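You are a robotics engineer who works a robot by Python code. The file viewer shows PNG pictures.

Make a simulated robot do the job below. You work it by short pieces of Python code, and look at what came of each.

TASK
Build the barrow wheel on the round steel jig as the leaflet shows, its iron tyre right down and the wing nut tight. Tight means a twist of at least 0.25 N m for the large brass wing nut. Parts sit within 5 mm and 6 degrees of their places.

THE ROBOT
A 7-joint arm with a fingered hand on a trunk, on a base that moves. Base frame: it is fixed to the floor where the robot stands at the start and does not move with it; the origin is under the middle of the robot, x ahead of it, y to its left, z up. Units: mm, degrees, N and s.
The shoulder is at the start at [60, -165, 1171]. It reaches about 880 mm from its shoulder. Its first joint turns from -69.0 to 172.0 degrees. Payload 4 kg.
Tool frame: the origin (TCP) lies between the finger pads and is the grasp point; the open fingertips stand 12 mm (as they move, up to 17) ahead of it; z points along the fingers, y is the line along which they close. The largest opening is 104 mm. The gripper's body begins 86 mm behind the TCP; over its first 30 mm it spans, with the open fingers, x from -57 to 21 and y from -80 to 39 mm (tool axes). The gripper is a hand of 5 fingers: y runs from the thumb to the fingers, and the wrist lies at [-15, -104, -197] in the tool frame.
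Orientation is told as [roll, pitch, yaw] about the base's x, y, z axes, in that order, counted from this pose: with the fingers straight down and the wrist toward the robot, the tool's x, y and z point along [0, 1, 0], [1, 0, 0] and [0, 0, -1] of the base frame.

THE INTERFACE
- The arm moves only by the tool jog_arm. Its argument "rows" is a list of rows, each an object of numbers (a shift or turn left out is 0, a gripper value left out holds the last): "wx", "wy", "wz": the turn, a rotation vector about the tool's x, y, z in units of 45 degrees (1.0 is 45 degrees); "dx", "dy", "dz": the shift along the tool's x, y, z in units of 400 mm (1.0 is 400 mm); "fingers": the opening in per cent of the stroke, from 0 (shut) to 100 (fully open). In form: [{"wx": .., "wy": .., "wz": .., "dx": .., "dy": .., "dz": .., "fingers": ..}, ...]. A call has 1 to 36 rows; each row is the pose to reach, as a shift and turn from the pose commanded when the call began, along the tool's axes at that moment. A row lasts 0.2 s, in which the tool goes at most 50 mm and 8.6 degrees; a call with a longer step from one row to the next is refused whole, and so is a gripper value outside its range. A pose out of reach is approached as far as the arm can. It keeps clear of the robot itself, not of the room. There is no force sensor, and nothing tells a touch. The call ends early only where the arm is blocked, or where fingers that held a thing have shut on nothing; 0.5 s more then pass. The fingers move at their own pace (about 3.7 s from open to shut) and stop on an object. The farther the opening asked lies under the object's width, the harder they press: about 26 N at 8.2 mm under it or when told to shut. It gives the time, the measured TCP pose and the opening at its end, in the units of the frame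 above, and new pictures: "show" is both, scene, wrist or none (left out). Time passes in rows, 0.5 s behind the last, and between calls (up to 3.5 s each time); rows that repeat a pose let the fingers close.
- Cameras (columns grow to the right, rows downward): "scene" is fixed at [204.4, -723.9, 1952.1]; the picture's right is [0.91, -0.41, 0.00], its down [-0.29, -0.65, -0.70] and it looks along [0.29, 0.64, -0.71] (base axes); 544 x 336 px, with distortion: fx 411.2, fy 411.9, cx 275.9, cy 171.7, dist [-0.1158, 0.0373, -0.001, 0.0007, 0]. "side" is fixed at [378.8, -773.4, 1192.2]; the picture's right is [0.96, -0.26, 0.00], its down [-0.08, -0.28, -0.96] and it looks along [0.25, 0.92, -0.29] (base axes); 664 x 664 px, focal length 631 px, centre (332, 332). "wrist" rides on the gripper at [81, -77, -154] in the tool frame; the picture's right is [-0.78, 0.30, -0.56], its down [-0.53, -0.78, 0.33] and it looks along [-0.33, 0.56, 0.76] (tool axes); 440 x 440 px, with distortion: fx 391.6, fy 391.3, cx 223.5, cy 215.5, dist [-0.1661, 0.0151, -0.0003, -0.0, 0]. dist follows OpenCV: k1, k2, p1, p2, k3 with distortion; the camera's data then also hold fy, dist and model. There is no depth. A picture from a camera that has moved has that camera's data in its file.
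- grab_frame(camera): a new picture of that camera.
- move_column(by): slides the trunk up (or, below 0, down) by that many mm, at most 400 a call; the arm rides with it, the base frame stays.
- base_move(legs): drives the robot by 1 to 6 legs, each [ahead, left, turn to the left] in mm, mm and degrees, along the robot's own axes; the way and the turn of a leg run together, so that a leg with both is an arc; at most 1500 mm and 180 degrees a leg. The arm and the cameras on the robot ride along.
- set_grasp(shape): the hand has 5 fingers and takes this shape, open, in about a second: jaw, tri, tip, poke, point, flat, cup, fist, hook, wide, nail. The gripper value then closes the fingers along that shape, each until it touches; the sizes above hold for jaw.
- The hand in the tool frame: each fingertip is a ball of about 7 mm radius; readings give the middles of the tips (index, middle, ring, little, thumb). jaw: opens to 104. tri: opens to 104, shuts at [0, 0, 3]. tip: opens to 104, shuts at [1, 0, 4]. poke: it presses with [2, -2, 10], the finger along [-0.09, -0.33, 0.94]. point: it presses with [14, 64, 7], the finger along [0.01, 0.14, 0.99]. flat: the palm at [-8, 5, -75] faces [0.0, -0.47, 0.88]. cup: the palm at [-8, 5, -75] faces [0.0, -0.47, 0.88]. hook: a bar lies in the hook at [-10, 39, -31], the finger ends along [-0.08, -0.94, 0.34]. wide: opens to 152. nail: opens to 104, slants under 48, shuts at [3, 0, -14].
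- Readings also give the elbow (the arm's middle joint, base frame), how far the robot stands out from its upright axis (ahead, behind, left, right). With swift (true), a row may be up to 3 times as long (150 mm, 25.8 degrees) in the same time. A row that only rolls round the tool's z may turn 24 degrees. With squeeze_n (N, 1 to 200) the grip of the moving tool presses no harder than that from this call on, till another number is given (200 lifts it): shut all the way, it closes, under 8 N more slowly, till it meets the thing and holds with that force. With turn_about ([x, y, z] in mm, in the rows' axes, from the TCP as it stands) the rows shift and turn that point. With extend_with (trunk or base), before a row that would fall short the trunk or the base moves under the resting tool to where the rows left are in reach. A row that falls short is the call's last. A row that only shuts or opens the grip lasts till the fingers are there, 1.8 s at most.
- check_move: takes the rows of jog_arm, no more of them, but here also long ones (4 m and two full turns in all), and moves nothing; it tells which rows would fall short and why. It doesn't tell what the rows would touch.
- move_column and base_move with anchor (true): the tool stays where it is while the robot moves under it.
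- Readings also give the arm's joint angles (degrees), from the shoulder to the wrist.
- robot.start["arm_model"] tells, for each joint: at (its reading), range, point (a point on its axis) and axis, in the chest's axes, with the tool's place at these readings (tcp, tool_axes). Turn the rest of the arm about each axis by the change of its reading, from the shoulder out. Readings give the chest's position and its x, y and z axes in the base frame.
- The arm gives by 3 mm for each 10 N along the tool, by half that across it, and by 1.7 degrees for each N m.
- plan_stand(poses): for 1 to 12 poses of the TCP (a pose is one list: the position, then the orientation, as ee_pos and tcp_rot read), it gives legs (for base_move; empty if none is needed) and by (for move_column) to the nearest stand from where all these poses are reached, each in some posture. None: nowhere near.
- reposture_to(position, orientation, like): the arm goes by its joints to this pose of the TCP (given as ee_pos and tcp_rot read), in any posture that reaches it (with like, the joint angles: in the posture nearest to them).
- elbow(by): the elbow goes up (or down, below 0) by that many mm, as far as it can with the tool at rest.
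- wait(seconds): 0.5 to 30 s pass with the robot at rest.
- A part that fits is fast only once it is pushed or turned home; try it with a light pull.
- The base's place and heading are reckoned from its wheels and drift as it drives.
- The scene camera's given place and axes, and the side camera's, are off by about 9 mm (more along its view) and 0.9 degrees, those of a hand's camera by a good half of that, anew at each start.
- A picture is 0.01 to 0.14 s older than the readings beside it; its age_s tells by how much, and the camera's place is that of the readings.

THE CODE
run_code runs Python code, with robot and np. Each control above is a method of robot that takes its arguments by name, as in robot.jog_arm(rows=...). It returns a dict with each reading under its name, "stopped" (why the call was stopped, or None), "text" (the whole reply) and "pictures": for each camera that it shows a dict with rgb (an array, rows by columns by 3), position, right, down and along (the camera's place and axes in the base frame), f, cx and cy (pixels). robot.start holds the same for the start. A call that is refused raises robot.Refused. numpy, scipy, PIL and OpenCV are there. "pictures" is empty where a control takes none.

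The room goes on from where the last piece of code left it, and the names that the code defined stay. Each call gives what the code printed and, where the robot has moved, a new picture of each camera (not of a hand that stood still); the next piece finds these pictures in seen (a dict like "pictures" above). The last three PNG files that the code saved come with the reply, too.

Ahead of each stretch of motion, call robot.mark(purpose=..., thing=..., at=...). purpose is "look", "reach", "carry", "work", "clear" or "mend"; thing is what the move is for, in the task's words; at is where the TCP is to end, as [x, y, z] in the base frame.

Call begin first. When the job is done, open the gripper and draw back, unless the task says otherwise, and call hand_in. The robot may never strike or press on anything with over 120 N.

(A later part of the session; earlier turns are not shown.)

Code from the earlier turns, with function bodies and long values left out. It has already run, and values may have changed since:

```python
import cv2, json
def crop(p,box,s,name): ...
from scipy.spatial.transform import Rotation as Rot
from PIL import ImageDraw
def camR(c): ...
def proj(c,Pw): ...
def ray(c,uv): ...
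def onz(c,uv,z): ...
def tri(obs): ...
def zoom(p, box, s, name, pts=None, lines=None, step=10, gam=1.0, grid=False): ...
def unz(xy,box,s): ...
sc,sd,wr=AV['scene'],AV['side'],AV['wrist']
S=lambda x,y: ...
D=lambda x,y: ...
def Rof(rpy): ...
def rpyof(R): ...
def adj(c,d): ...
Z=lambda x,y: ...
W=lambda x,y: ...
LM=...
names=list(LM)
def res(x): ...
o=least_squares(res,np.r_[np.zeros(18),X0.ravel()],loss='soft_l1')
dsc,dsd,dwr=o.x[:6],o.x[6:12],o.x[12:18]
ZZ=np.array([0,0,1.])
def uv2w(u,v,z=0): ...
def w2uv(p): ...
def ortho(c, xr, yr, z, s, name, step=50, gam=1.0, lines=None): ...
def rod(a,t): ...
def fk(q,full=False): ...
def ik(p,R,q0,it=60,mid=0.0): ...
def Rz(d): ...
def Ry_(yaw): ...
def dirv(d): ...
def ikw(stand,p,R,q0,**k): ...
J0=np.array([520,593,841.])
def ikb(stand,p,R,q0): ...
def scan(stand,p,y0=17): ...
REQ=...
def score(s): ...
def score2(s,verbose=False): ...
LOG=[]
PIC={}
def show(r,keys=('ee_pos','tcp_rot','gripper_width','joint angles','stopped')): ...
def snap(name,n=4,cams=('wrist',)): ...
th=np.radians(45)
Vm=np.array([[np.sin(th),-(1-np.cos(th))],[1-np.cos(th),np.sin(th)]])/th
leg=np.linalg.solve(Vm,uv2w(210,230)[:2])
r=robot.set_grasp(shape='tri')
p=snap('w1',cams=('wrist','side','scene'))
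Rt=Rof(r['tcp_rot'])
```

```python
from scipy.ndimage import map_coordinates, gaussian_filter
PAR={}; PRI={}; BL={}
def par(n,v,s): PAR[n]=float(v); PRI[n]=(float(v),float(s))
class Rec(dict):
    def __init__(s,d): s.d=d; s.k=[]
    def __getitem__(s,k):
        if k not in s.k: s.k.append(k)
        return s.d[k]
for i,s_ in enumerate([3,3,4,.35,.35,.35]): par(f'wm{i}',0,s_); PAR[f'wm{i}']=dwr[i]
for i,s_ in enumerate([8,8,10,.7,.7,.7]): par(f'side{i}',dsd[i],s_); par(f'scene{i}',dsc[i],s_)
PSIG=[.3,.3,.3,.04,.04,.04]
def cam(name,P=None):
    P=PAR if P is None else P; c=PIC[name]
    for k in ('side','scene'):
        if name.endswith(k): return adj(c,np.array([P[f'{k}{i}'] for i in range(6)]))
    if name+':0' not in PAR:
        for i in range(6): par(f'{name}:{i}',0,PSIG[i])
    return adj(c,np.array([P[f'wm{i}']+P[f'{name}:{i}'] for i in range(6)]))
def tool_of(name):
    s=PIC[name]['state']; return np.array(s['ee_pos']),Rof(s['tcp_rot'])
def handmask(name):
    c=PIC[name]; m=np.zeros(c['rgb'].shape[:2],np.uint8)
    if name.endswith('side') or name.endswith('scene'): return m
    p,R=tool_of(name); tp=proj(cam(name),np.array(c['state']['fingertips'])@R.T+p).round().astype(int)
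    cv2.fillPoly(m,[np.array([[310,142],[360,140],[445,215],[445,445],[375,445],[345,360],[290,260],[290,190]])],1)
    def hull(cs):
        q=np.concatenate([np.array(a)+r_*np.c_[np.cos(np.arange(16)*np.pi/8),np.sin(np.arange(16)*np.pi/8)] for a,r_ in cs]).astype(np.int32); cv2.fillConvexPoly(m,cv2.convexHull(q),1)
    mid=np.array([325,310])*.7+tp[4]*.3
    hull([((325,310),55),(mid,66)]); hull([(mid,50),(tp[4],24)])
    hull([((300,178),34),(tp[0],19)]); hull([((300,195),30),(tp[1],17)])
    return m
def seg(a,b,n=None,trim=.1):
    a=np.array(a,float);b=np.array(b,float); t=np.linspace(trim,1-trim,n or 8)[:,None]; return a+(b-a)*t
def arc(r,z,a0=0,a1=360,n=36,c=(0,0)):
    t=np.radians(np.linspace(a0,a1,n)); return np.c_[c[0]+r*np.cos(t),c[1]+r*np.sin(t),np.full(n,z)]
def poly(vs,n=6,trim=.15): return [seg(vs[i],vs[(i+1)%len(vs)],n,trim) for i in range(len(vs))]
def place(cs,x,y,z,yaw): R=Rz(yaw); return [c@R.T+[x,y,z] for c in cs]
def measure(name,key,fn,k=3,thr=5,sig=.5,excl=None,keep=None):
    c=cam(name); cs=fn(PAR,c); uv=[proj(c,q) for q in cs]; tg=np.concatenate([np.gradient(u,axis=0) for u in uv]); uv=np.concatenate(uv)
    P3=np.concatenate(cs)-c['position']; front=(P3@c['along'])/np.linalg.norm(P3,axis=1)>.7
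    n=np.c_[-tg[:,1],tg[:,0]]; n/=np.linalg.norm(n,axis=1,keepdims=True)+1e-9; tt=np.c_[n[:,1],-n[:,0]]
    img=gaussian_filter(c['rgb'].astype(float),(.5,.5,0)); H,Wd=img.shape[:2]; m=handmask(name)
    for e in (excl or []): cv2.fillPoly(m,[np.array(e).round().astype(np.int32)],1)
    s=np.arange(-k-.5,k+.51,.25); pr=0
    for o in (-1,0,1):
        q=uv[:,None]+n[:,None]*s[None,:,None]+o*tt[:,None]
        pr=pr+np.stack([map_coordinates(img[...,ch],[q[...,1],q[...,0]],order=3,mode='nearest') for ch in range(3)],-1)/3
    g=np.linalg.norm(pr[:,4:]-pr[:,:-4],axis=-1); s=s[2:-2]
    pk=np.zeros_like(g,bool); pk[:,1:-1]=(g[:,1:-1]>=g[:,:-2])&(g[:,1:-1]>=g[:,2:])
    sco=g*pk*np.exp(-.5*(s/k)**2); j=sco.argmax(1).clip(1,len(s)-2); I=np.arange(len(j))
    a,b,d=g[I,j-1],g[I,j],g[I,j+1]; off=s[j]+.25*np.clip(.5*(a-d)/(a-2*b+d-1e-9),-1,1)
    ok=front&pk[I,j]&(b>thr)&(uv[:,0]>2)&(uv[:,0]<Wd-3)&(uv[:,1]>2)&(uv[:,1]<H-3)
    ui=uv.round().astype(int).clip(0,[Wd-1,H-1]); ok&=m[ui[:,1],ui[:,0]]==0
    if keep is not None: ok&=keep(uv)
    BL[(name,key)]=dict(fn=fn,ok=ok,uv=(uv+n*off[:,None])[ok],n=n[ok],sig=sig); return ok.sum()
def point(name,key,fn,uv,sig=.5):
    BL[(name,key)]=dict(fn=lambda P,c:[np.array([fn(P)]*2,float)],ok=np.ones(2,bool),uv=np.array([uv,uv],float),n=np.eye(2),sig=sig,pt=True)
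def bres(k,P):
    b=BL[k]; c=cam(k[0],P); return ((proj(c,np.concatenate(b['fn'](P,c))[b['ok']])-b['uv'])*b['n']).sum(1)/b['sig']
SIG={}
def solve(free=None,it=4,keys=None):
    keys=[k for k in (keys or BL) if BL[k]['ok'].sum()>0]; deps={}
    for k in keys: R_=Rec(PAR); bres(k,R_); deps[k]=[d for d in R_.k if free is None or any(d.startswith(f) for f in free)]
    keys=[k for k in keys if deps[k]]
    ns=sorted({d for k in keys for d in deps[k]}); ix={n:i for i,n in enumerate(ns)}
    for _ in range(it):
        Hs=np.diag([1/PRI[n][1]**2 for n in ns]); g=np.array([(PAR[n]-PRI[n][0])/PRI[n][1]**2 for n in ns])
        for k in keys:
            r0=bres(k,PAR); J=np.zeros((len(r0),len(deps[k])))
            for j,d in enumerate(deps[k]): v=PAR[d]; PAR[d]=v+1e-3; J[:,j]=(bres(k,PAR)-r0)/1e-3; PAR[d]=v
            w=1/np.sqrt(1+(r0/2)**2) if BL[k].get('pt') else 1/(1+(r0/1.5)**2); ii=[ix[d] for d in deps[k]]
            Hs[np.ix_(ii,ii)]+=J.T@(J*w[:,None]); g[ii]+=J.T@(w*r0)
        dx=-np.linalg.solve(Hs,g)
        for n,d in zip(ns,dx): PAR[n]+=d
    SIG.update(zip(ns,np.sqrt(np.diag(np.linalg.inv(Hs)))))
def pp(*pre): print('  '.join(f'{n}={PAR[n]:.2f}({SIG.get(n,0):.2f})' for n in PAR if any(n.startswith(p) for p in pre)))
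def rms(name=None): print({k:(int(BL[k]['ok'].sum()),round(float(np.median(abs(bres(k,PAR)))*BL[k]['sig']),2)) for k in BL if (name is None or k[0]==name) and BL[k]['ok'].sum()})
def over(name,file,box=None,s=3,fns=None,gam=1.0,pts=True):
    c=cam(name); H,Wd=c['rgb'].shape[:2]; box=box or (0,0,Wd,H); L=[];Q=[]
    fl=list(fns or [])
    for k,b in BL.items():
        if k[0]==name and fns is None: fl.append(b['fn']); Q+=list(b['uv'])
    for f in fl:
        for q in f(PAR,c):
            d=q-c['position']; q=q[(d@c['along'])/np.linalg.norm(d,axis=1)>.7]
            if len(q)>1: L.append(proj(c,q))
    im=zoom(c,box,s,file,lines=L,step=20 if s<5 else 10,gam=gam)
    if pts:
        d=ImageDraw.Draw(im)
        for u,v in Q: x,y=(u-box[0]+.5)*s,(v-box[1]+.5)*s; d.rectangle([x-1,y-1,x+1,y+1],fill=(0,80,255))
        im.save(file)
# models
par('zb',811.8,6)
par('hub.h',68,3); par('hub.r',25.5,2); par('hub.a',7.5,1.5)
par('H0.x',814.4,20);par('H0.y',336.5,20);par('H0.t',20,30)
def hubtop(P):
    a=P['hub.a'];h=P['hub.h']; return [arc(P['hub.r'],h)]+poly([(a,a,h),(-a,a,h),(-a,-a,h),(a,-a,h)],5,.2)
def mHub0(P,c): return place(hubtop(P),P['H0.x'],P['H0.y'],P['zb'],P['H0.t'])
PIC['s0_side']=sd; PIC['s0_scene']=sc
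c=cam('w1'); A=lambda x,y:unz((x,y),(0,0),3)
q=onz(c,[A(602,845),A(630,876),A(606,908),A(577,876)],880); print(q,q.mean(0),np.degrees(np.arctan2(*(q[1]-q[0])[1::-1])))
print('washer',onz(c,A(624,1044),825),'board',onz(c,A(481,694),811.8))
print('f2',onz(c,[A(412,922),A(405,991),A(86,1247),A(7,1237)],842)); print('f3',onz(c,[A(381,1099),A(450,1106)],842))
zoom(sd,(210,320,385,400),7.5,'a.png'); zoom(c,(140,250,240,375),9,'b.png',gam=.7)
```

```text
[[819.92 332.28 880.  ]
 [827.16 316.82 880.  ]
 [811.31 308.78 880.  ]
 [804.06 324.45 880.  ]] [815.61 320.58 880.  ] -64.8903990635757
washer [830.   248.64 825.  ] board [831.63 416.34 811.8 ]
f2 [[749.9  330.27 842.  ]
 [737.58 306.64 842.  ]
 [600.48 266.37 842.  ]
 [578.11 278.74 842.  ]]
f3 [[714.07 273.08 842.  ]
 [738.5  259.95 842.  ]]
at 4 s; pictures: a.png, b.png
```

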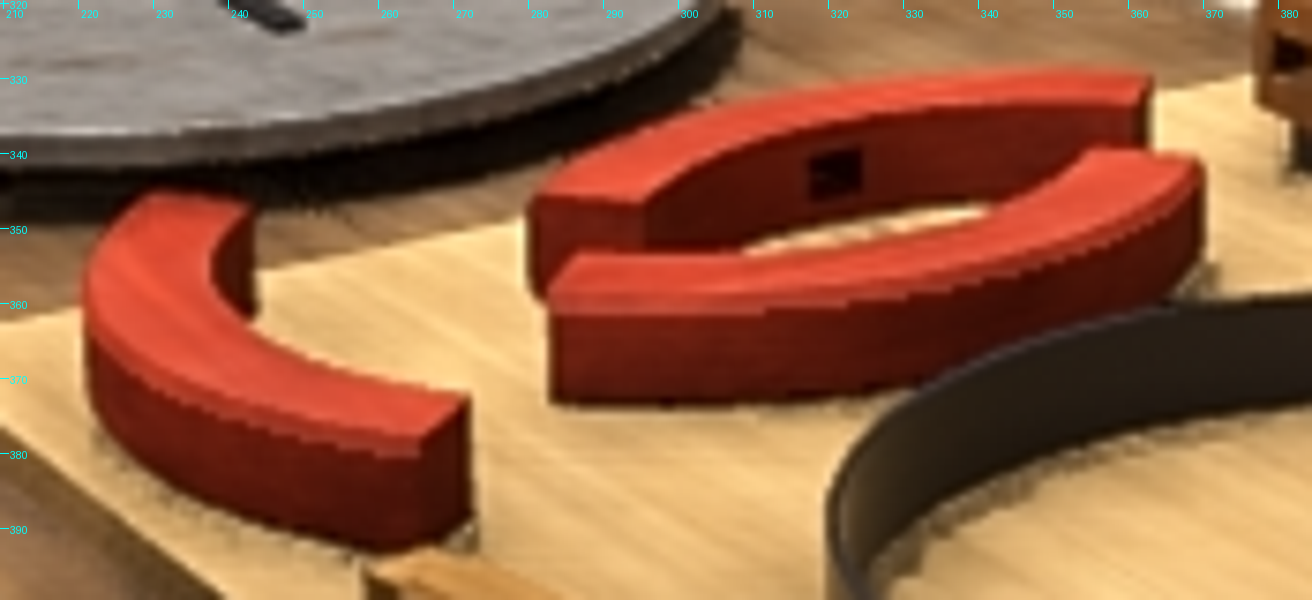

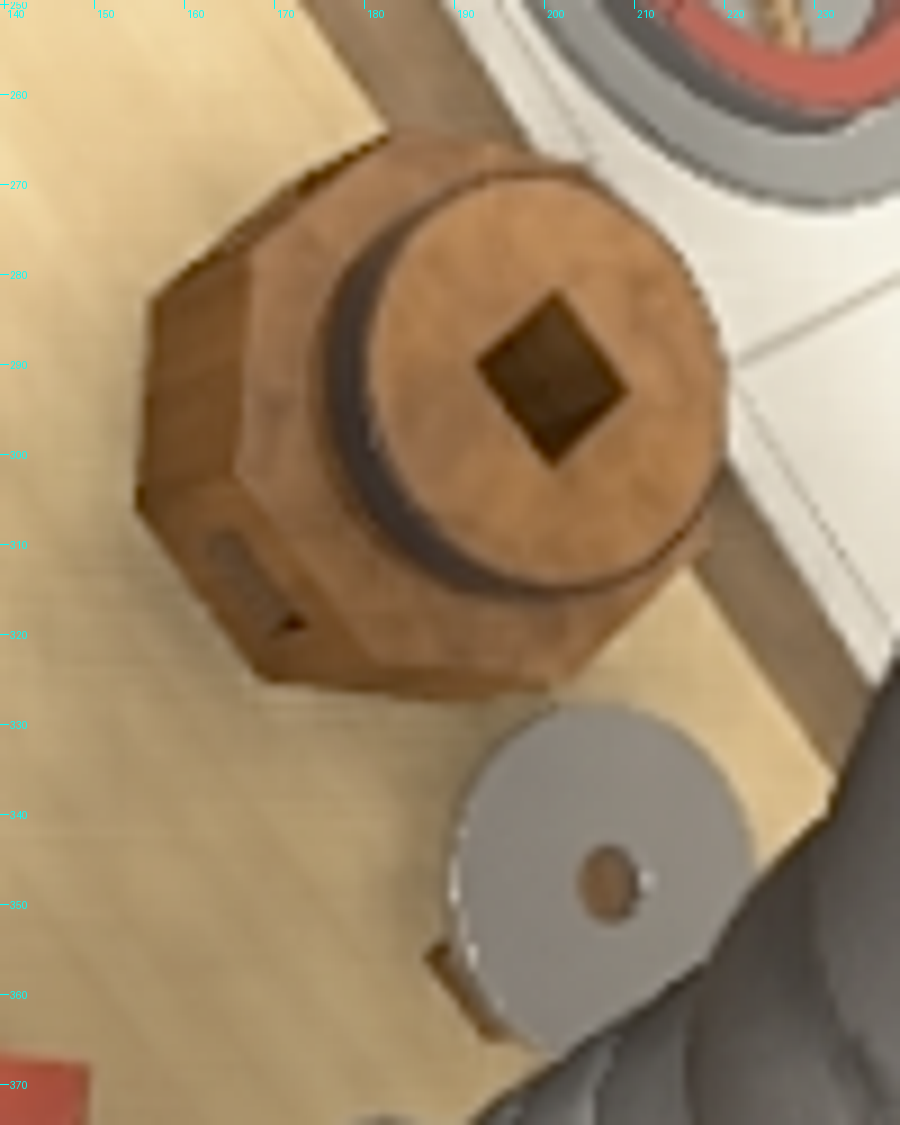

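```python
from scipy.spatial.transform import Slerp
from scipy.ndimage import gaussian_filter1d
CMD={'p':np.mean([LOG[-1]['ee_pos'],LOG[-2]['ee_pos']],0),'rpy':np.array([0,0,43.55]),'f':100.}
def mkrows(wps,smooth=.18,hold=0):
    # wp: dict(p, yaw or rpy, f, v(mm/s), w(deg/s), t(min s))
    cur=np.r_[CMD['p'],CMD['rpy'],CMD['f']]; K=[cur]; T=[0]
    for w in wps:
        n=K[-1].copy()
        if 'p' in w: n[:3]=w['p']
        if 'd' in w: n[:3]=n[:3]+w['d']
        if 'z' in w: n[2]=w['z']
        if 'rpy' in w: n[3:6]=w['rpy']
        if 'yaw' in w: n[5]=w['yaw']
        if 'f' in w: n[6]=w['f']
        dt=max(np.linalg.norm(n[:3]-K[-1][:3])/w.get('v',200),np.linalg.norm(n[3:6]-K[-1][3:6])/w.get('w',40),abs(n[6]-K[-1][6])/w.get('fv',27),w.get('t',.05))
        K.append(n);T.append(T[-1]+dt)
    K=np.array(K); pad=2*smooth; N=int(np.ceil((T[-1]+2*pad)/.2)); ts=np.linspace(-pad,T[-1]+pad,N*10+1)
    X=np.stack([np.interp(ts,T,K[:,i]) for i in range(7)],1)
    if smooth: X[:,:6]=gaussian_filter1d(X[:,:6],smooth/(ts[1]-ts[0]),axis=0,mode='nearest',truncate=2)
    X=X[10::10]; X[-1]=K[-1]
    return np.r_[X,np.repeat(X[-1:],hold,0)]
def torows(X):
    R=Rof(CMD['rpy']); rows=[]
    for x in X:
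        d=R.T@(x[:3]-CMD['p'])/400; w=np.degrees(Rot.from_matrix(R.T@Rof(x[3:6])).as_rotvec())/45
        rows.append(dict(dx=float(d[0]),dy=float(d[1]),dz=float(d[2]),wx=float(w[0]),wy=float(w[1]),wz=float(w[2]),fingers=float(np.clip(x[6],0,100))))
    return rows
def runX(X,**kw):
    n=int(np.ceil(len(X)/36))
    for Y in np.array_split(X,n):
        r=robot.jog_arm(rows=torows(Y),**kw); LOG.append(r)
        if r['stopped']:
            print('STOPPED',r['text']); CMD.update(p=np.array(r['ee_pos']),f=Y[-1][6]); rp=np.array(r['tcp_rot']); rp[2]+=360*round((Y[-1][5]-rp[2])/360); CMD['rpy']=rp; raise RuntimeError('stopped')
        CMD.update(p=Y[-1][:3].copy(),rpy=Y[-1][3:6].copy(),f=Y[-1][6]); r['cmd']=Y[-1].copy()
    e=np.array(r['tcp_rot'])-CMD['rpy']; e[2]=(e[2]+180)%360-180
    print('t',r['time'],'cmd',Y[-1],'err',np.array(r['ee_pos'])-CMD['p'],e,'w',r['gripper_width'],'q',r['joint angles'],'chest z',r['chest position'][2])
    extra=[l for l in r['text'].split('\n') if l.split(':')[0] not in robot.start]
    if extra: print(extra)
    return r
def go(*wps,smooth=.18,hold=0,**kw): return runX(mkrows(wps,smooth,hold),**kw)
def chk(*wps):
    X=mkrows(wps); X=X[np.unique(np.linspace(0,len(X)-1,min(36,len(X))).round().astype(int))]; print(robot.check_move(rows=torows(X))['text'])
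w=[dict(p=[812,321,975],yaw=-25,f=78),dict(p=[815.6,320.6,930],yaw=-30)]
chk(*w)
robot.mark(purpose='reach',thing='hub',at=[815.6,320.6,875])
r=go(*w); p=snap('w2',cams=('wrist','side')); print(r['fingertips'])
print('cam in tool',Rof(r['tcp_rot']).T@(p['position']-r['ee_pos']),Rof(CMD['rpy']).T@(p['position']-CMD['p']))
zoom(p,(0,0,440,440),3,'a.png',step=20)
```

```text
every row is in reach
fingertips at the last pose, as now bent (base frame): [[870.0, 300.0, 928.0], [862.0, 284.0, 927.0], [797.0, 302.0, 983.0], [789.0, 293.0, 987.0], [764.0, 350.0, 929.0]]
t 7.7 cmd [815.6 320.6 930.    0.    0.  -30.   78. ] err [-0.3  0.5  1.5] [-0.2  0.2  0.1] w 82.2 q [66.2, 70.6, -67.4, 101.9, -134.0, 99.2, -80.5] chest z 1171.2
["joints allow a turn about the tool's z of: [270.0, -70.0]"]
[[7.5, 48.0, 3.4], [-9.0, 47.9, 4.2], [-25.9, -7.1, -55.0], [-36.4, -8.0, -60.1], [-0.2, -48.7, 2.7]]
cam in tool [  80.66  -76.18 -153.62] [  81.35  -76.3  -155.1 ]
at 8 s; pictures: scene, wrist, side, a.png
```

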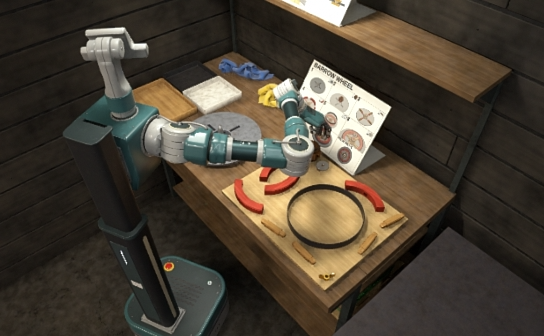

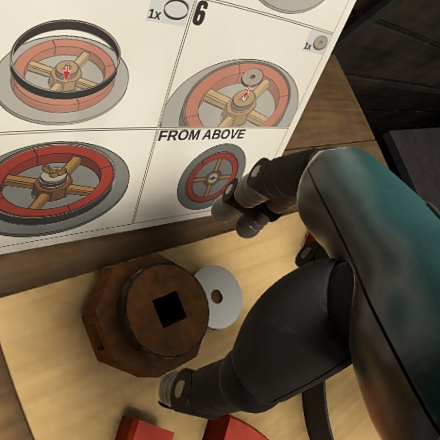

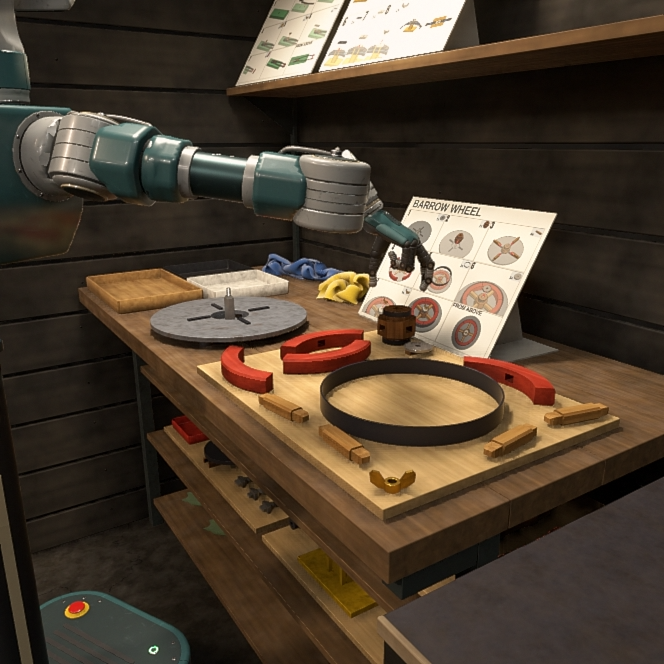

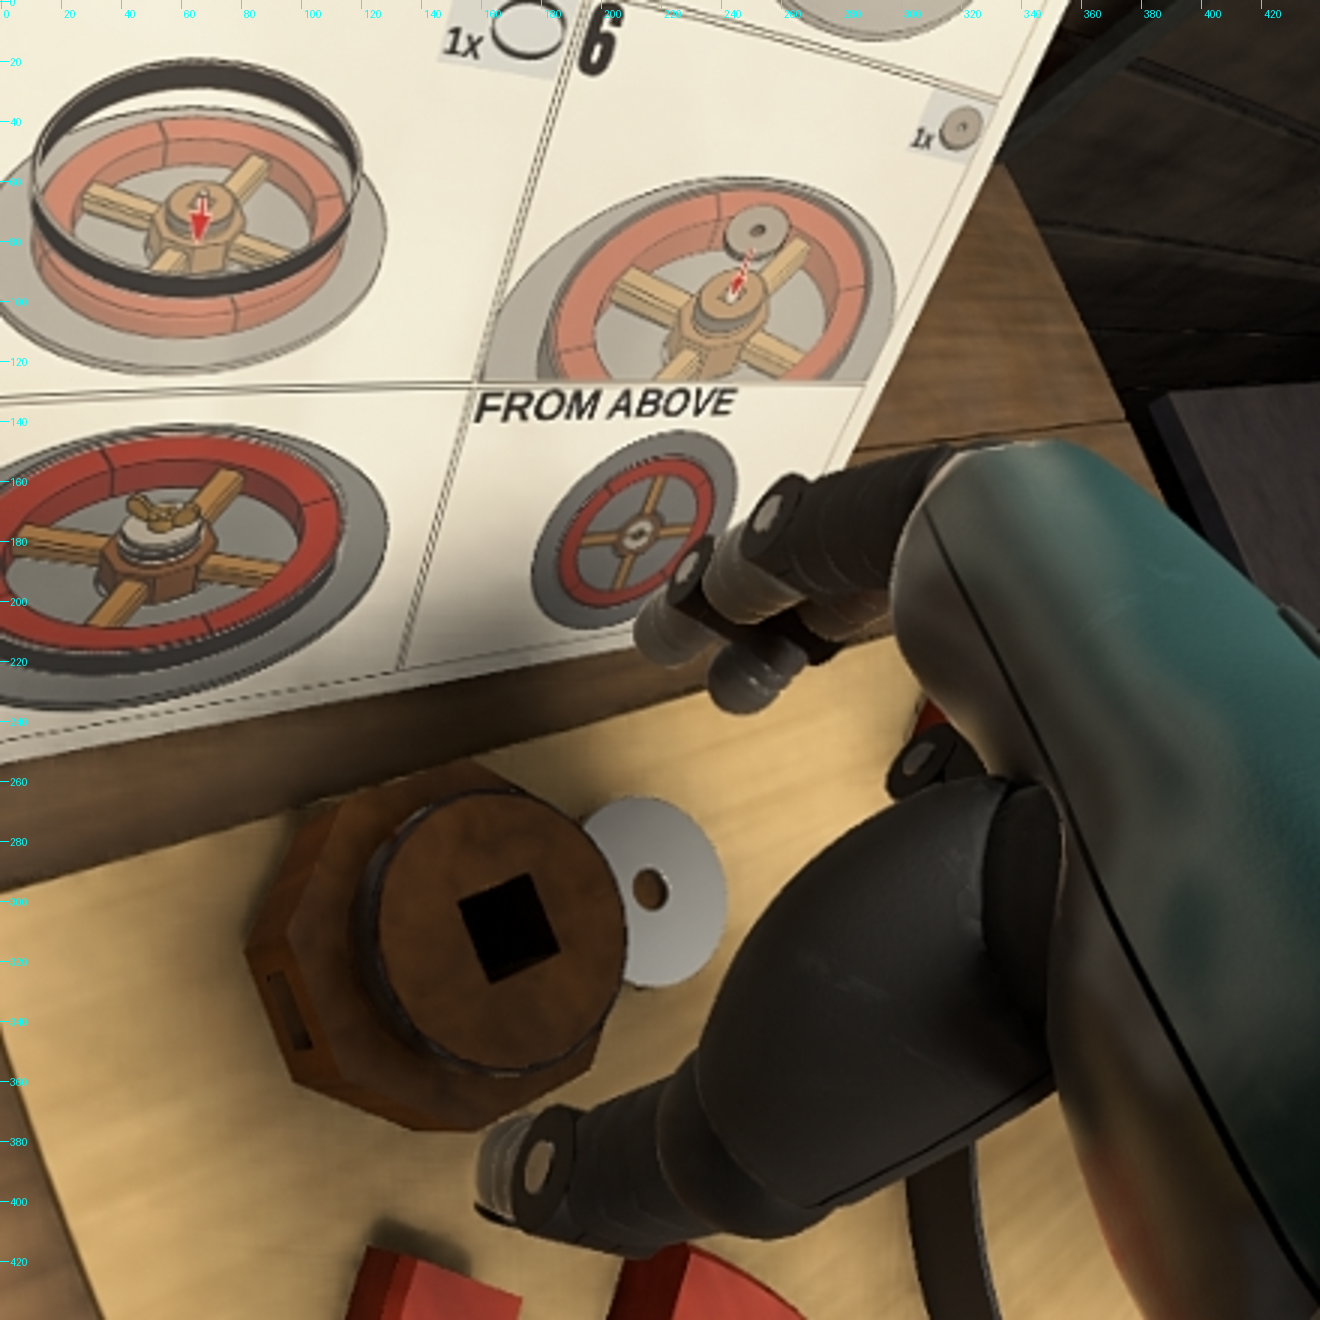

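```python
def updCT():
    global CTp,CTR
    ps=[];Rs=[]
    for n,c in PIC.items():
        if n.endswith('side') or n.endswith('scene'): continue
        s=c['state']; R=Rof(s['tcp_rot']); ps.append(R.T@(c['position']-s['ee_pos'])); Rs.append(camR(c)@R)
    CTp=np.mean(ps,0); CTR=Rot.from_matrix(Rs).mean().as_matrix(); return np.std(ps,0)
updCT()
def tool_of(name,P=None):
    P=PAR if P is None else P; cam(name)
    c=adj(PIC[name],np.array([P[f'{name}:{i}'] for i in range(6)])); R=camR(c).T@CTR; return c['position']-R@CTp,R
par('B.x',710,30);par('B.y',95,30);par('B.t',17.2,3);par('B.a',210,5);par('B.b',271,5)
def mBoard(P,c):
    a,b=P['B.a'],P['B.b']; return place(poly([(a,b,0),(-a,b,0),(-a,-b,0),(a,-b,0)],24,.02),P['B.x'],P['B.y'],P['zb'],P['B.t'])
def bc(i,j): return lambda P: Rz(P['B.t'])@[i*P['B.a'],j*P['B.b'],0]+[P['B.x'],P['B.y'],P['zb']]
par('W0.x',830,20);par('W0.y',248.6,20);par('W0.h',13,4);par('wa.r',26,2);par('wa.i',5,1.5)
def mWash0(P,c): return place([arc(P['wa.r'],0,n=24),arc(P['wa.i'],0,n=10)],P['W0.x'],P['W0.y'],P['zb']+P['W0.h'],0)
PAR['H0.x']=815.6;PAR['H0.y']=320.6;PAR['H0.t']=26;par('hub.a',8.6,1)
fixed={'boardNL':bc(-1,1),'boardFR':bc(1,-1),'boardNR':bc(-1,-1),'hubtop':lambda P:[P['H0.x'],P['H0.y'],P['zb']+P['hub.h']],'washer':lambda P:[P['W0.x'],P['W0.y'],P['zb']+P['W0.h']]}
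def lm(n,X=None):
    if n in fixed: return fixed[n]
    if f'L.{n}.x' not in PAR:
        for a,v in zip('xyz',X): par(f'L.{n}.{a}',v,40)
    return lambda P:[P[f'L.{n}.{a}'] for a in 'xyz']
for n,X in zip(names,o.x[18:].reshape(-1,3)):
    f=lm(n,X+[0,-14,0])
    for k,v in LM[n].items():
        if k!='wr': point({'sc':'s0_scene','sd':'s0_side'}[k],n,f,v,.6)
point('w1','hubtop',lm('hubtop'),A(604,876));point('w1','washer',lm('washer'),A(624,1044));point('w1','boardFL',bc(1,1),A(481,694))
point('w2','hubtop',lm('hubtop'),A(509,927));point('w2','washer',lm('washer'),A(651,889))
def tipfn(name,i):
    def f(P): p,R=tool_of(name,P); return p+R@PIC[name]['state']['fingertips'][i]
    return f
for i,q in [(0,A(670,628)),(1,A(742,680)),(4,A(520,1172))]: point('w2',f'tip{i}',tipfn('w2',i),q,1.5)
point('w2_side','tip4',tipfn('w2',4),[373.5,281.5],1.5)
def addlm(n,obs,sig=.6):
    X,e=tri([(cam(k),np.array(v)) for k,v in obs.items()]); f=lm(n,X)
    for k,v in obs.items(): point(k,n,f,v,sig)
addlm('f2a',{'w1':A(405,991),'w2':A(523,1297),'s0_side':unz((1133,106),(210,320),7.5)})
addlm('f3a',{'w1':A(381,1099),'w2':A(690,1247),'s0_side':unz((1090,150),(210,320),7.5)})
addlm('f2b',{'w1':A(86,1247),'s0_side':unz((643,205),(210,320),7.5)})
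addlm('leafBL',{'w1':A(350,389),'s0_side':unz((38,641),(350,185),5),'s0_scene':unz((84,573),(275,50),8)})
solve(it=6); pp('wm','side','scene','zb','H0','hub','W0','B.'); rms()
for n in ['w1','w2']:
    measure(n,'hub',mHub0); measure(n,'board',mBoard,k=5); measure(n,'wash',mWash0)
over('w1','a.png');over('w2','b.png',gam=.7)
```

```text
wm0=5.16(0.81)  wm1=-1.96(0.92)  wm2=-1.53(1.52)  wm3=-0.42(0.20)  wm4=0.10(0.18)  wm5=-0.26(0.23)  side0=-5.41(4.65)  scene0=-1.02(6.26)  side1=-0.13(3.11)  scene1=-0.68(6.65)  side2=-2.98(5.31)  scene2=0.34(6.88)  side3=-0.48(0.14)  scene3=-0.29(0.24)  side4=0.59(0.22)  scene4=-0.37(0.23)  side5=0.55(0.19)  scene5=-0.17(0.30)  zb=813.74(1.84)  hub.h=67.92(1.31)  hub.r=25.50(0.00)  hub.a=8.60(0.00)  H0.x=812.69(0.59)  H0.y=318.23(0.83)  H0.t=26.00(0.00)  B.x=706.81(1.49)  B.y=94.14(1.74)  B.t=17.00(0.30)  B.a=208.78(1.15)  B.b=268.97(1.39)  W0.x=826.47(0.66)  W0.y=246.19(1.02)  W0.h=13.42(1.34)
{('s0_scene', 'boardNL'): (2, 0.09), ('s0_side', 'boardNL'): (2, 0.09), ('s0_scene', 'boardFR'): (2, 0.27), ('s0_side', 'boardFR'): (2, 0.06), ('s0_side', 'boardNR'): (2, 0.08), ('s0_scene', 'stud'): (2, 0.09), ('s0_side', 'stud'): (2, 0.05), ('s0_scene', 'hubtop'): (2, 0.09), ('s0_side', 'hubtop'): (2, 0.09), ('s0_scene', 'washer'): (2, 0.18), ('s0_side', 'washer'): (2, 0.27), ('s0_scene', 'nut'): (2, 0.15), ('s0_side', 'nut'): (2, 0.05), ('s0_scene', 'leafTL'): (2, 0.07), ('s0_side', 'leafTL'): (2, 0.04), ('s0_scene', 'leafTR'): (2, 0.04), ('s0_side', 'leafTR'): (2, 0.02), ('s0_scene', 'tabNR'): (2, 0.26), ('s0_side', 'tabNR'): (2, 0.08), ('s0_scene', 'tabNL'): (2, 0.07), ('s0_side', 'tabNL'): (2, 0.03), ('s0_scene', 'railA'): (2, 0.04), ('s0_side', 'railA'): (2, 0.02), ('s0_scene', 'railB'): (2, 0.08), ('s0_side', 'railB'): (2, 0.04), ('s0_scene',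 'railC'): (2, 0.08), ('s0_side', 'railC'): (2, 0.04), ('s0_scene', 'railD'): (2, 0.19), ('s0_side', 'railD'): (2, 0.1), ('s0_scene', 'trayR'): (2, 0.05), ('s0_side', 'trayR'): (2, 0.03), ('w1', 'hubtop'): (2, 0.17), ('w1', 'washer'): (2, 0.36), ('w1', 'boardFL'): (2, 0.04), ('w2', 'hubtop'): (2, 0.09), ('w2', 'washer'): (2, 0.31), ('w2', 'tip0'): (2, 0.88), ('w2', 'tip1'): (2, 0.81), ('w2', 'tip4'): (2, 0.72), ('w2_side', 'tip4'): (2, 1.12), ('w1', 'f2a'): (2, 0.3), ('w2', 'f2a'): (2, 0.2), ('s0_side', 'f2a'): (2, 0.38), ('w1', 'f3a'): (2, 7.82), ('w2', 'f3a'): (2, 8.35), ('s0_side', 'f3a'): (2, 4.26), ('w1', 'f2b'): (2, 0.23), ('s0_side', 'f2b'): (2, 0.47), ('w1', 'leafBL'): (2, 0.13), ('s0_side', 'leafBL'): (2, 0.38), ('s0_scene', 'leafBL'): (2, 0.19)}
at 8 s; pictures: a.png, b.png
```

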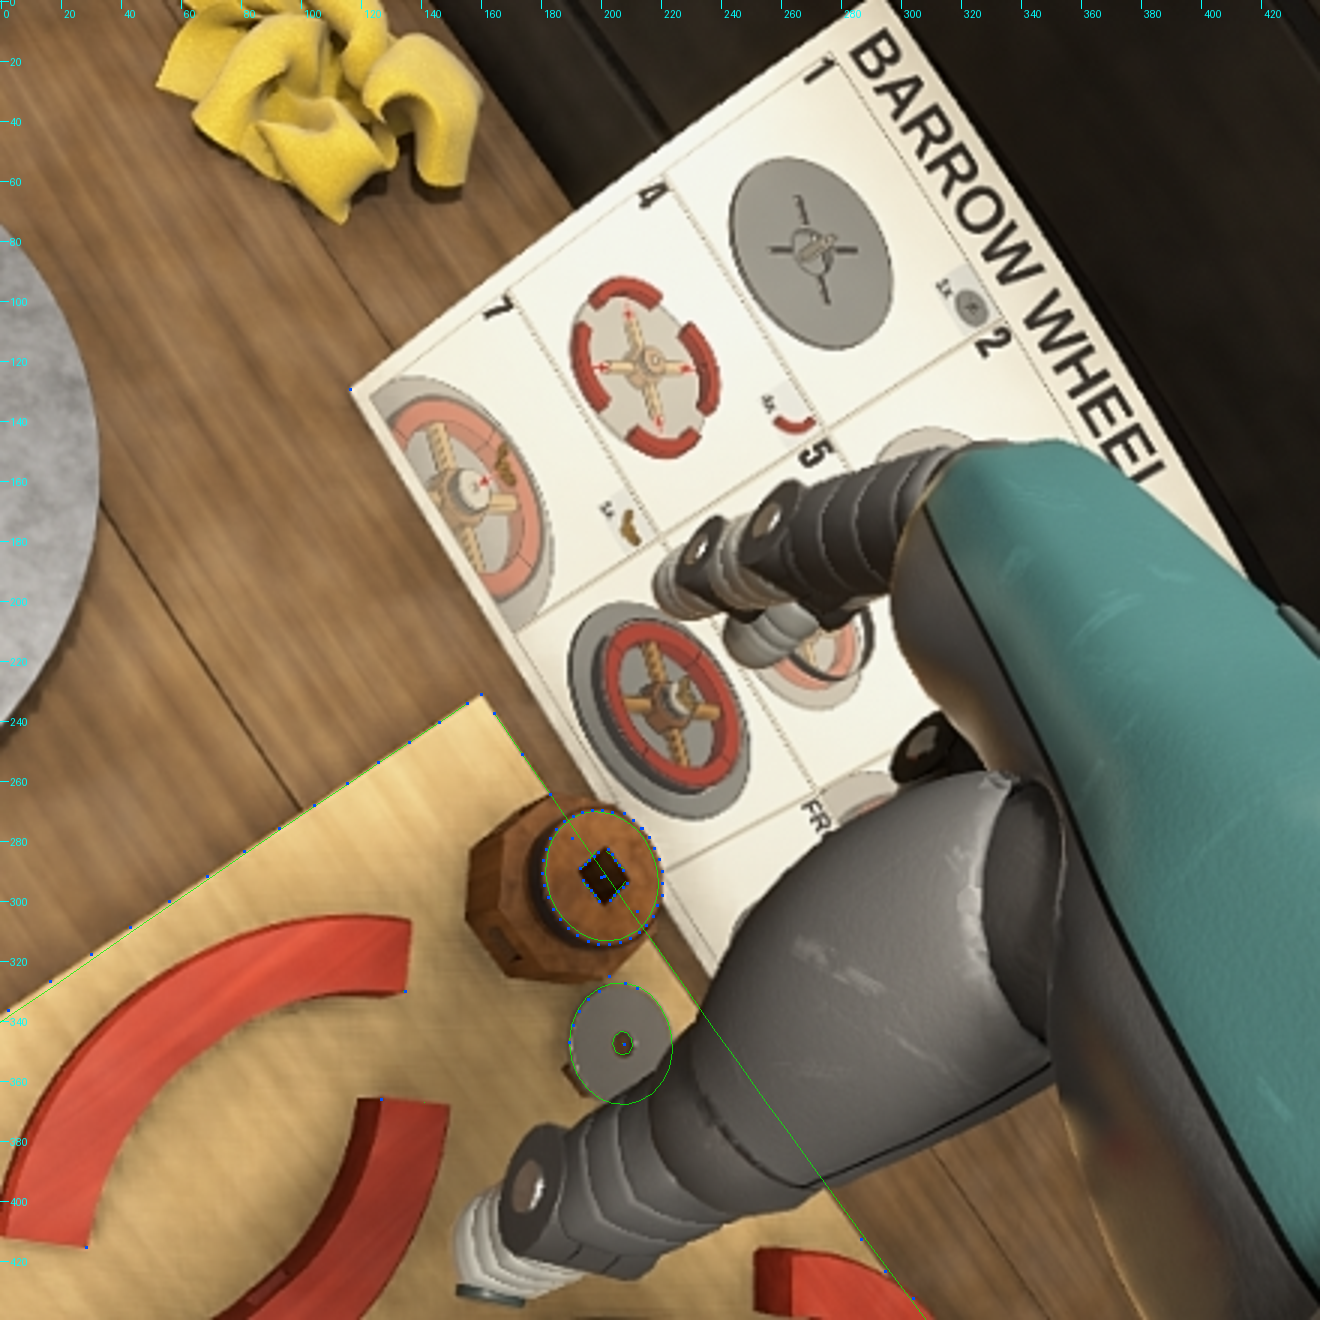

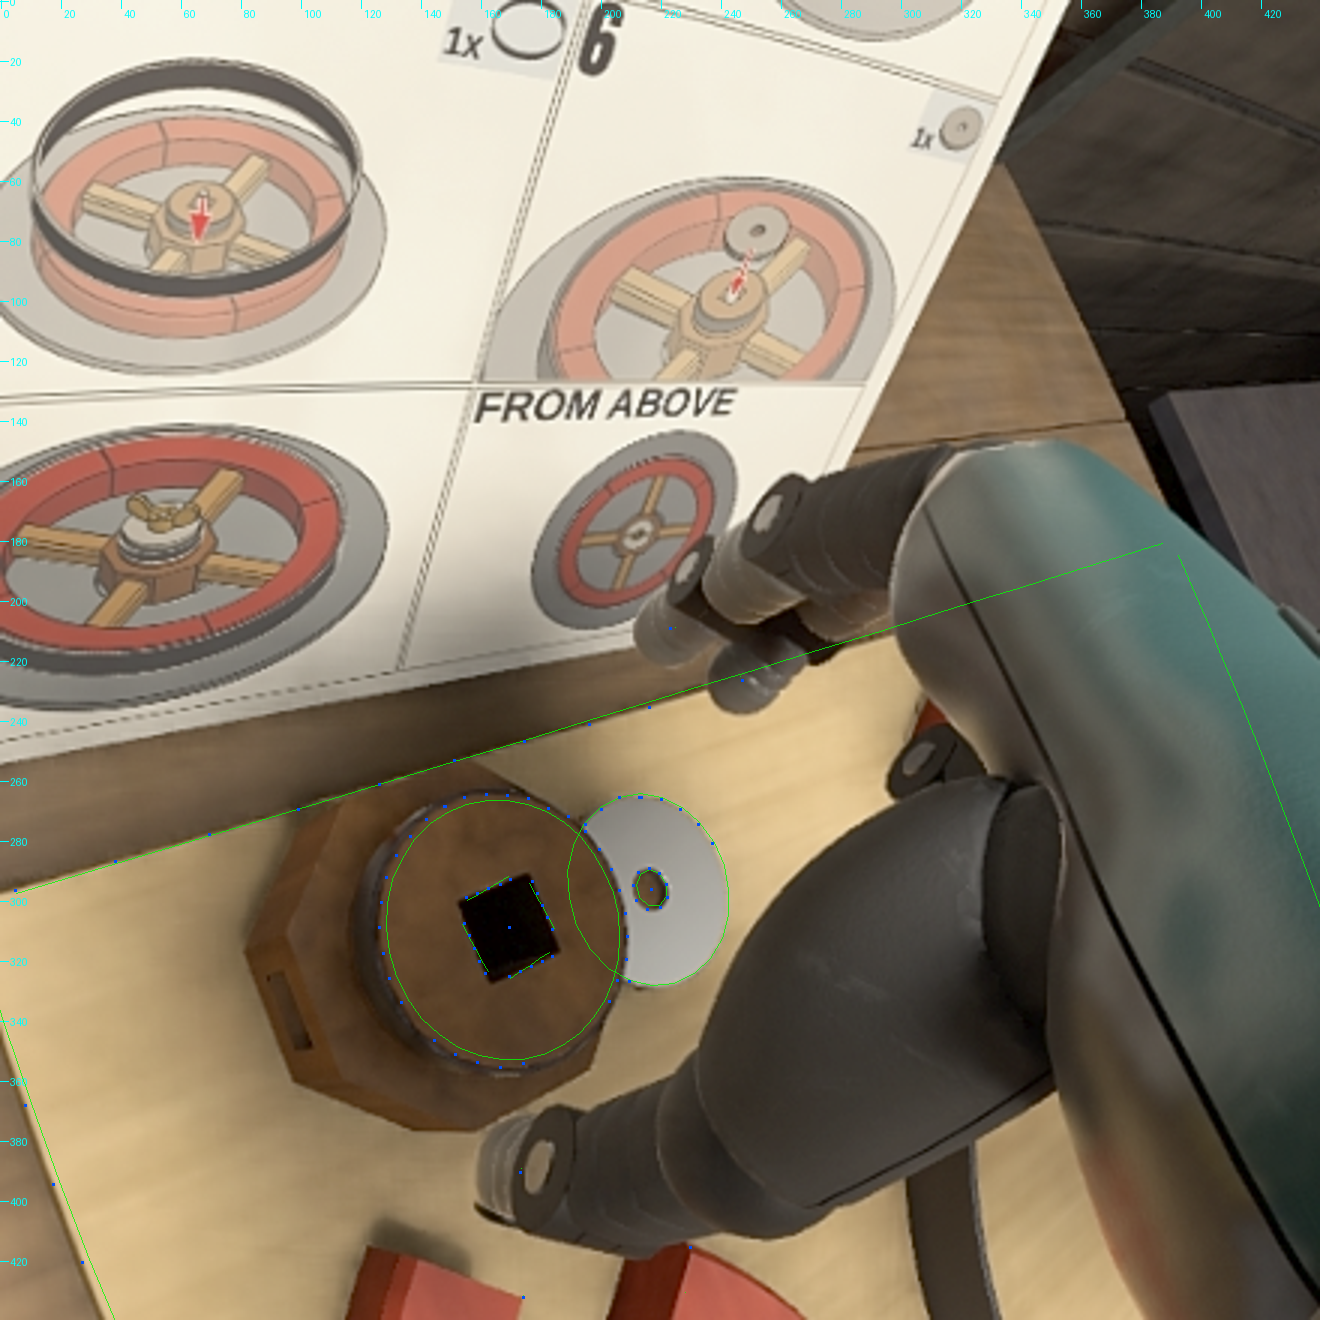

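```python
for k in list(BL):
    if k[1]=='f3a': del BL[k]
par('fe.ri',100,3);par('fe.ro',127,3);par('fe.h',30,2);par('fe.a',44.8,1)
def feltop(P):
    ri,ro,h,a=P['fe.ri'],P['fe.ro'],P['fe.h'],P['fe.a']; o=np.array([115,0,0])
    return [q-o for q in [arc(ri,h,-42,42,16),arc(ro,h,-42,42,16),seg(ri*dirv(a)+h*ZZ,ro*dirv(a)+h*ZZ,4,.2),seg(ri*dirv(-a)+h*ZZ,ro*dirv(-a)+h*ZZ,4,.2)]]
def mFel(n,z='zb',outer=False):
    def f(P,c):
        cs=feltop(P)
        return place(cs if outer else [cs[0],cs[2],cs[3]],P[n+'.x'],P[n+'.y'],P[z],P[n+'.t'])
    return f
def felinit(n,a,b):  # inner top corners, a->b counter-clockwise
    d=b-a; t=np.degrees(np.arctan2(d[1],d[0]))-90; m=(a+b)/2+(115-70.9)*dirv(t); par(n+'.x',m[0],15);par(n+'.y',m[1],15);par(n+'.t',t,10); print(n,m,t,np.linalg.norm(d))
cs_=cam('s0_scene'); zt=PAR['zb']+30
felinit('F1',*onz(cs_,[S(362,400),S(468,522)],zt)); felinit('F2',*onz(cam('w1'),[A(405,991),A(86,1247)],zt))
felinit('F3',onz(cs_,S(478,426),zt),onz(cam('w1'),A(381,1099),zt)); felinit('F4',*onz(cs_,[S(1032,538),S(878,420)],zt))
par('J.x',518,15);par('J.y',574,15);par('J.t',17,5);par('zj',826,6);par('jig.r',170,6);par('jig.ri',41,4)
def mJig(P,c): return place([arc(P['jig.r'],0,n=48),arc(P['jig.ri'],0,n=20)],P['J.x'],P['J.y'],P['zj'],0)
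par('T0.x',720,15);par('T0.y',22,15);par('ty.r',134,5);par('ty.h',30,4);par('ty.w',3,1)
def tyre_sil(P,c,x,y,z):
    a=np.degrees(np.arctan2(c['position'][1]-y,c['position'][0]-x)); r=P['ty.r'];ri=r-P['ty.w'];h=P['ty.h']
    return place([arc(r,h,a+100,a+260,20),arc(ri,h,a-65,a+65,16),arc(r,0,a-65,a+65,16),arc(ri,0,a+115,a+245,16)],x,y,z,0)
def mTyre0(P,c): return tyre_sil(P,c,P['T0.x'],P['T0.y'],P['zb'])
pp('L.rail','L.stud')
PAR['J.x']=np.mean([PAR[f'L.rail{k}.x'] for k in 'ABCD']);PAR['J.y']=np.mean([PAR[f'L.rail{k}.y'] for k in 'ABCD'])
for it,k in enumerate([2.5,2,1.5]):
    for n in ['w1','w2','s0_side','s0_scene']:
        kk=k*(2 if n[0]=='w' and it==0 else 1)
        for F in ['F1','F2','F3','F4']: measure(n,F,mFel(F),k=kk)
        measure(n,'board',mBoard,k=kk); measure(n,'jig',mJig,k=kk); measure(n,'tyre',mTyre0,k=kk)
        if n[0]=='w': measure(n,'hub',mHub0,k=k); measure(n,'wash',mWash0,k=k)
    solve(it=3)
pp('wm','zb','H0','hub','W0','wa','B.','F','fe','J','zj','jig','T0','ty','L.stud','L.nut')
over('s0_side','a.png',(130,260,640,520),2.7);over('w2','b.png',gam=.7);over('s0_scene','c.png',(170,100,420,300),5)
```

```text
F1 [479.53 206.46 843.74] -169.29453333960117 142.91379458901127
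F2 [654.22 325.88 843.74] -253.63096048535957 142.52178051872679
F3 [658.78 206.09 843.74] -71.62193009750162 140.79705511033222
F4 [912.07  52.6  843.74] 16.330528111536708 147.80574420901743
L.stud.x=522.59(2.39)  L.stud.y=571.91(6.93)  L.stud.z=887.17(2.99)  L.railA.x=430.64(2.36)  L.railA.y=548.79(7.22)  L.railA.z=828.85(3.31)  L.railB.x=550.29(2.17)  L.railB.y=482.60(6.49)  L.railB.z=828.09(3.14)  L.railC.x=614.88(2.57)  L.railC.y=601.20(7.33)  L.railC.z=828.52(3.32)  L.railD.x=494.18(2.66)  L.railD.y=668.10(8.08)  L.railD.z=829.27(3.48)
wm0=4.98(0.63)  wm1=-0.74(0.65)  wm2=-1.58(1.23)  wm3=-0.09(0.13)  wm4=0.12(0.12)  wm5=-0.34(0.16)  zb=815.84(1.14)  hub.h=67.98(0.49)  hub.r=26.76(0.11)  hub.a=8.55(0.07)  H0.x=812.41(0.49)  H0.y=319.18(0.56)  H0.t=18.41(0.99)  B.x=705.15(0.72)  B.y=95.23(0.77)  B.t=16.73(0.18)  B.a=209.18(0.59)  B.b=269.53(0.73)  W0.x=826.48(0.50)  W0.y=247.63(0.65)  W0.h=12.96(0.56)  wa.r=25.47(0.19)  wa.i=5.60(0.14)  L.stud.x=522.97(1.83)  L.stud.y=574.75(5.80)  L.stud.z=887.96(2.42)  L.nut.x=606.61(2.07)  L.nut.y=-187.14(3.22)  L.nut.z=826.62(2.39)  fe.ri=101.11(0.94)  fe.ro=127.02(3.00)  fe.h=27.59(0.23)  fe.a=44.59(0.35)  F1.x=482.45(1.24)  F1.y=209.62(1.20)  F1.t=-169.92(0.39)  F2.x=655.30(0.62)  F2.y=325.13(1.12)  F2.t=-253.38(0.22)  F3.x=657.63(0.68)  F3.y=210.25(1.12)  F3.t=-73.58(0.31)  F4.x=910.73(1.33)  F4.y=54.60(1.20)  F4.t=18.98(0.35)  J.x=522.86(1.23)  J.y=577.26(1.42)  J.t=17.00(0.00)  zj=825.89(1.18)  jig.r=169.30(0.52)  jig.ri=41.26(0.40)  T0.x=718.56(0.92)  T0.y=26.19(0.90)  ty.r=133.26(0.44)  ty.h=27.40(0.33)  ty.w=1.97(0.44)
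at 8 s; pictures: a.png, b.png, c.png
```

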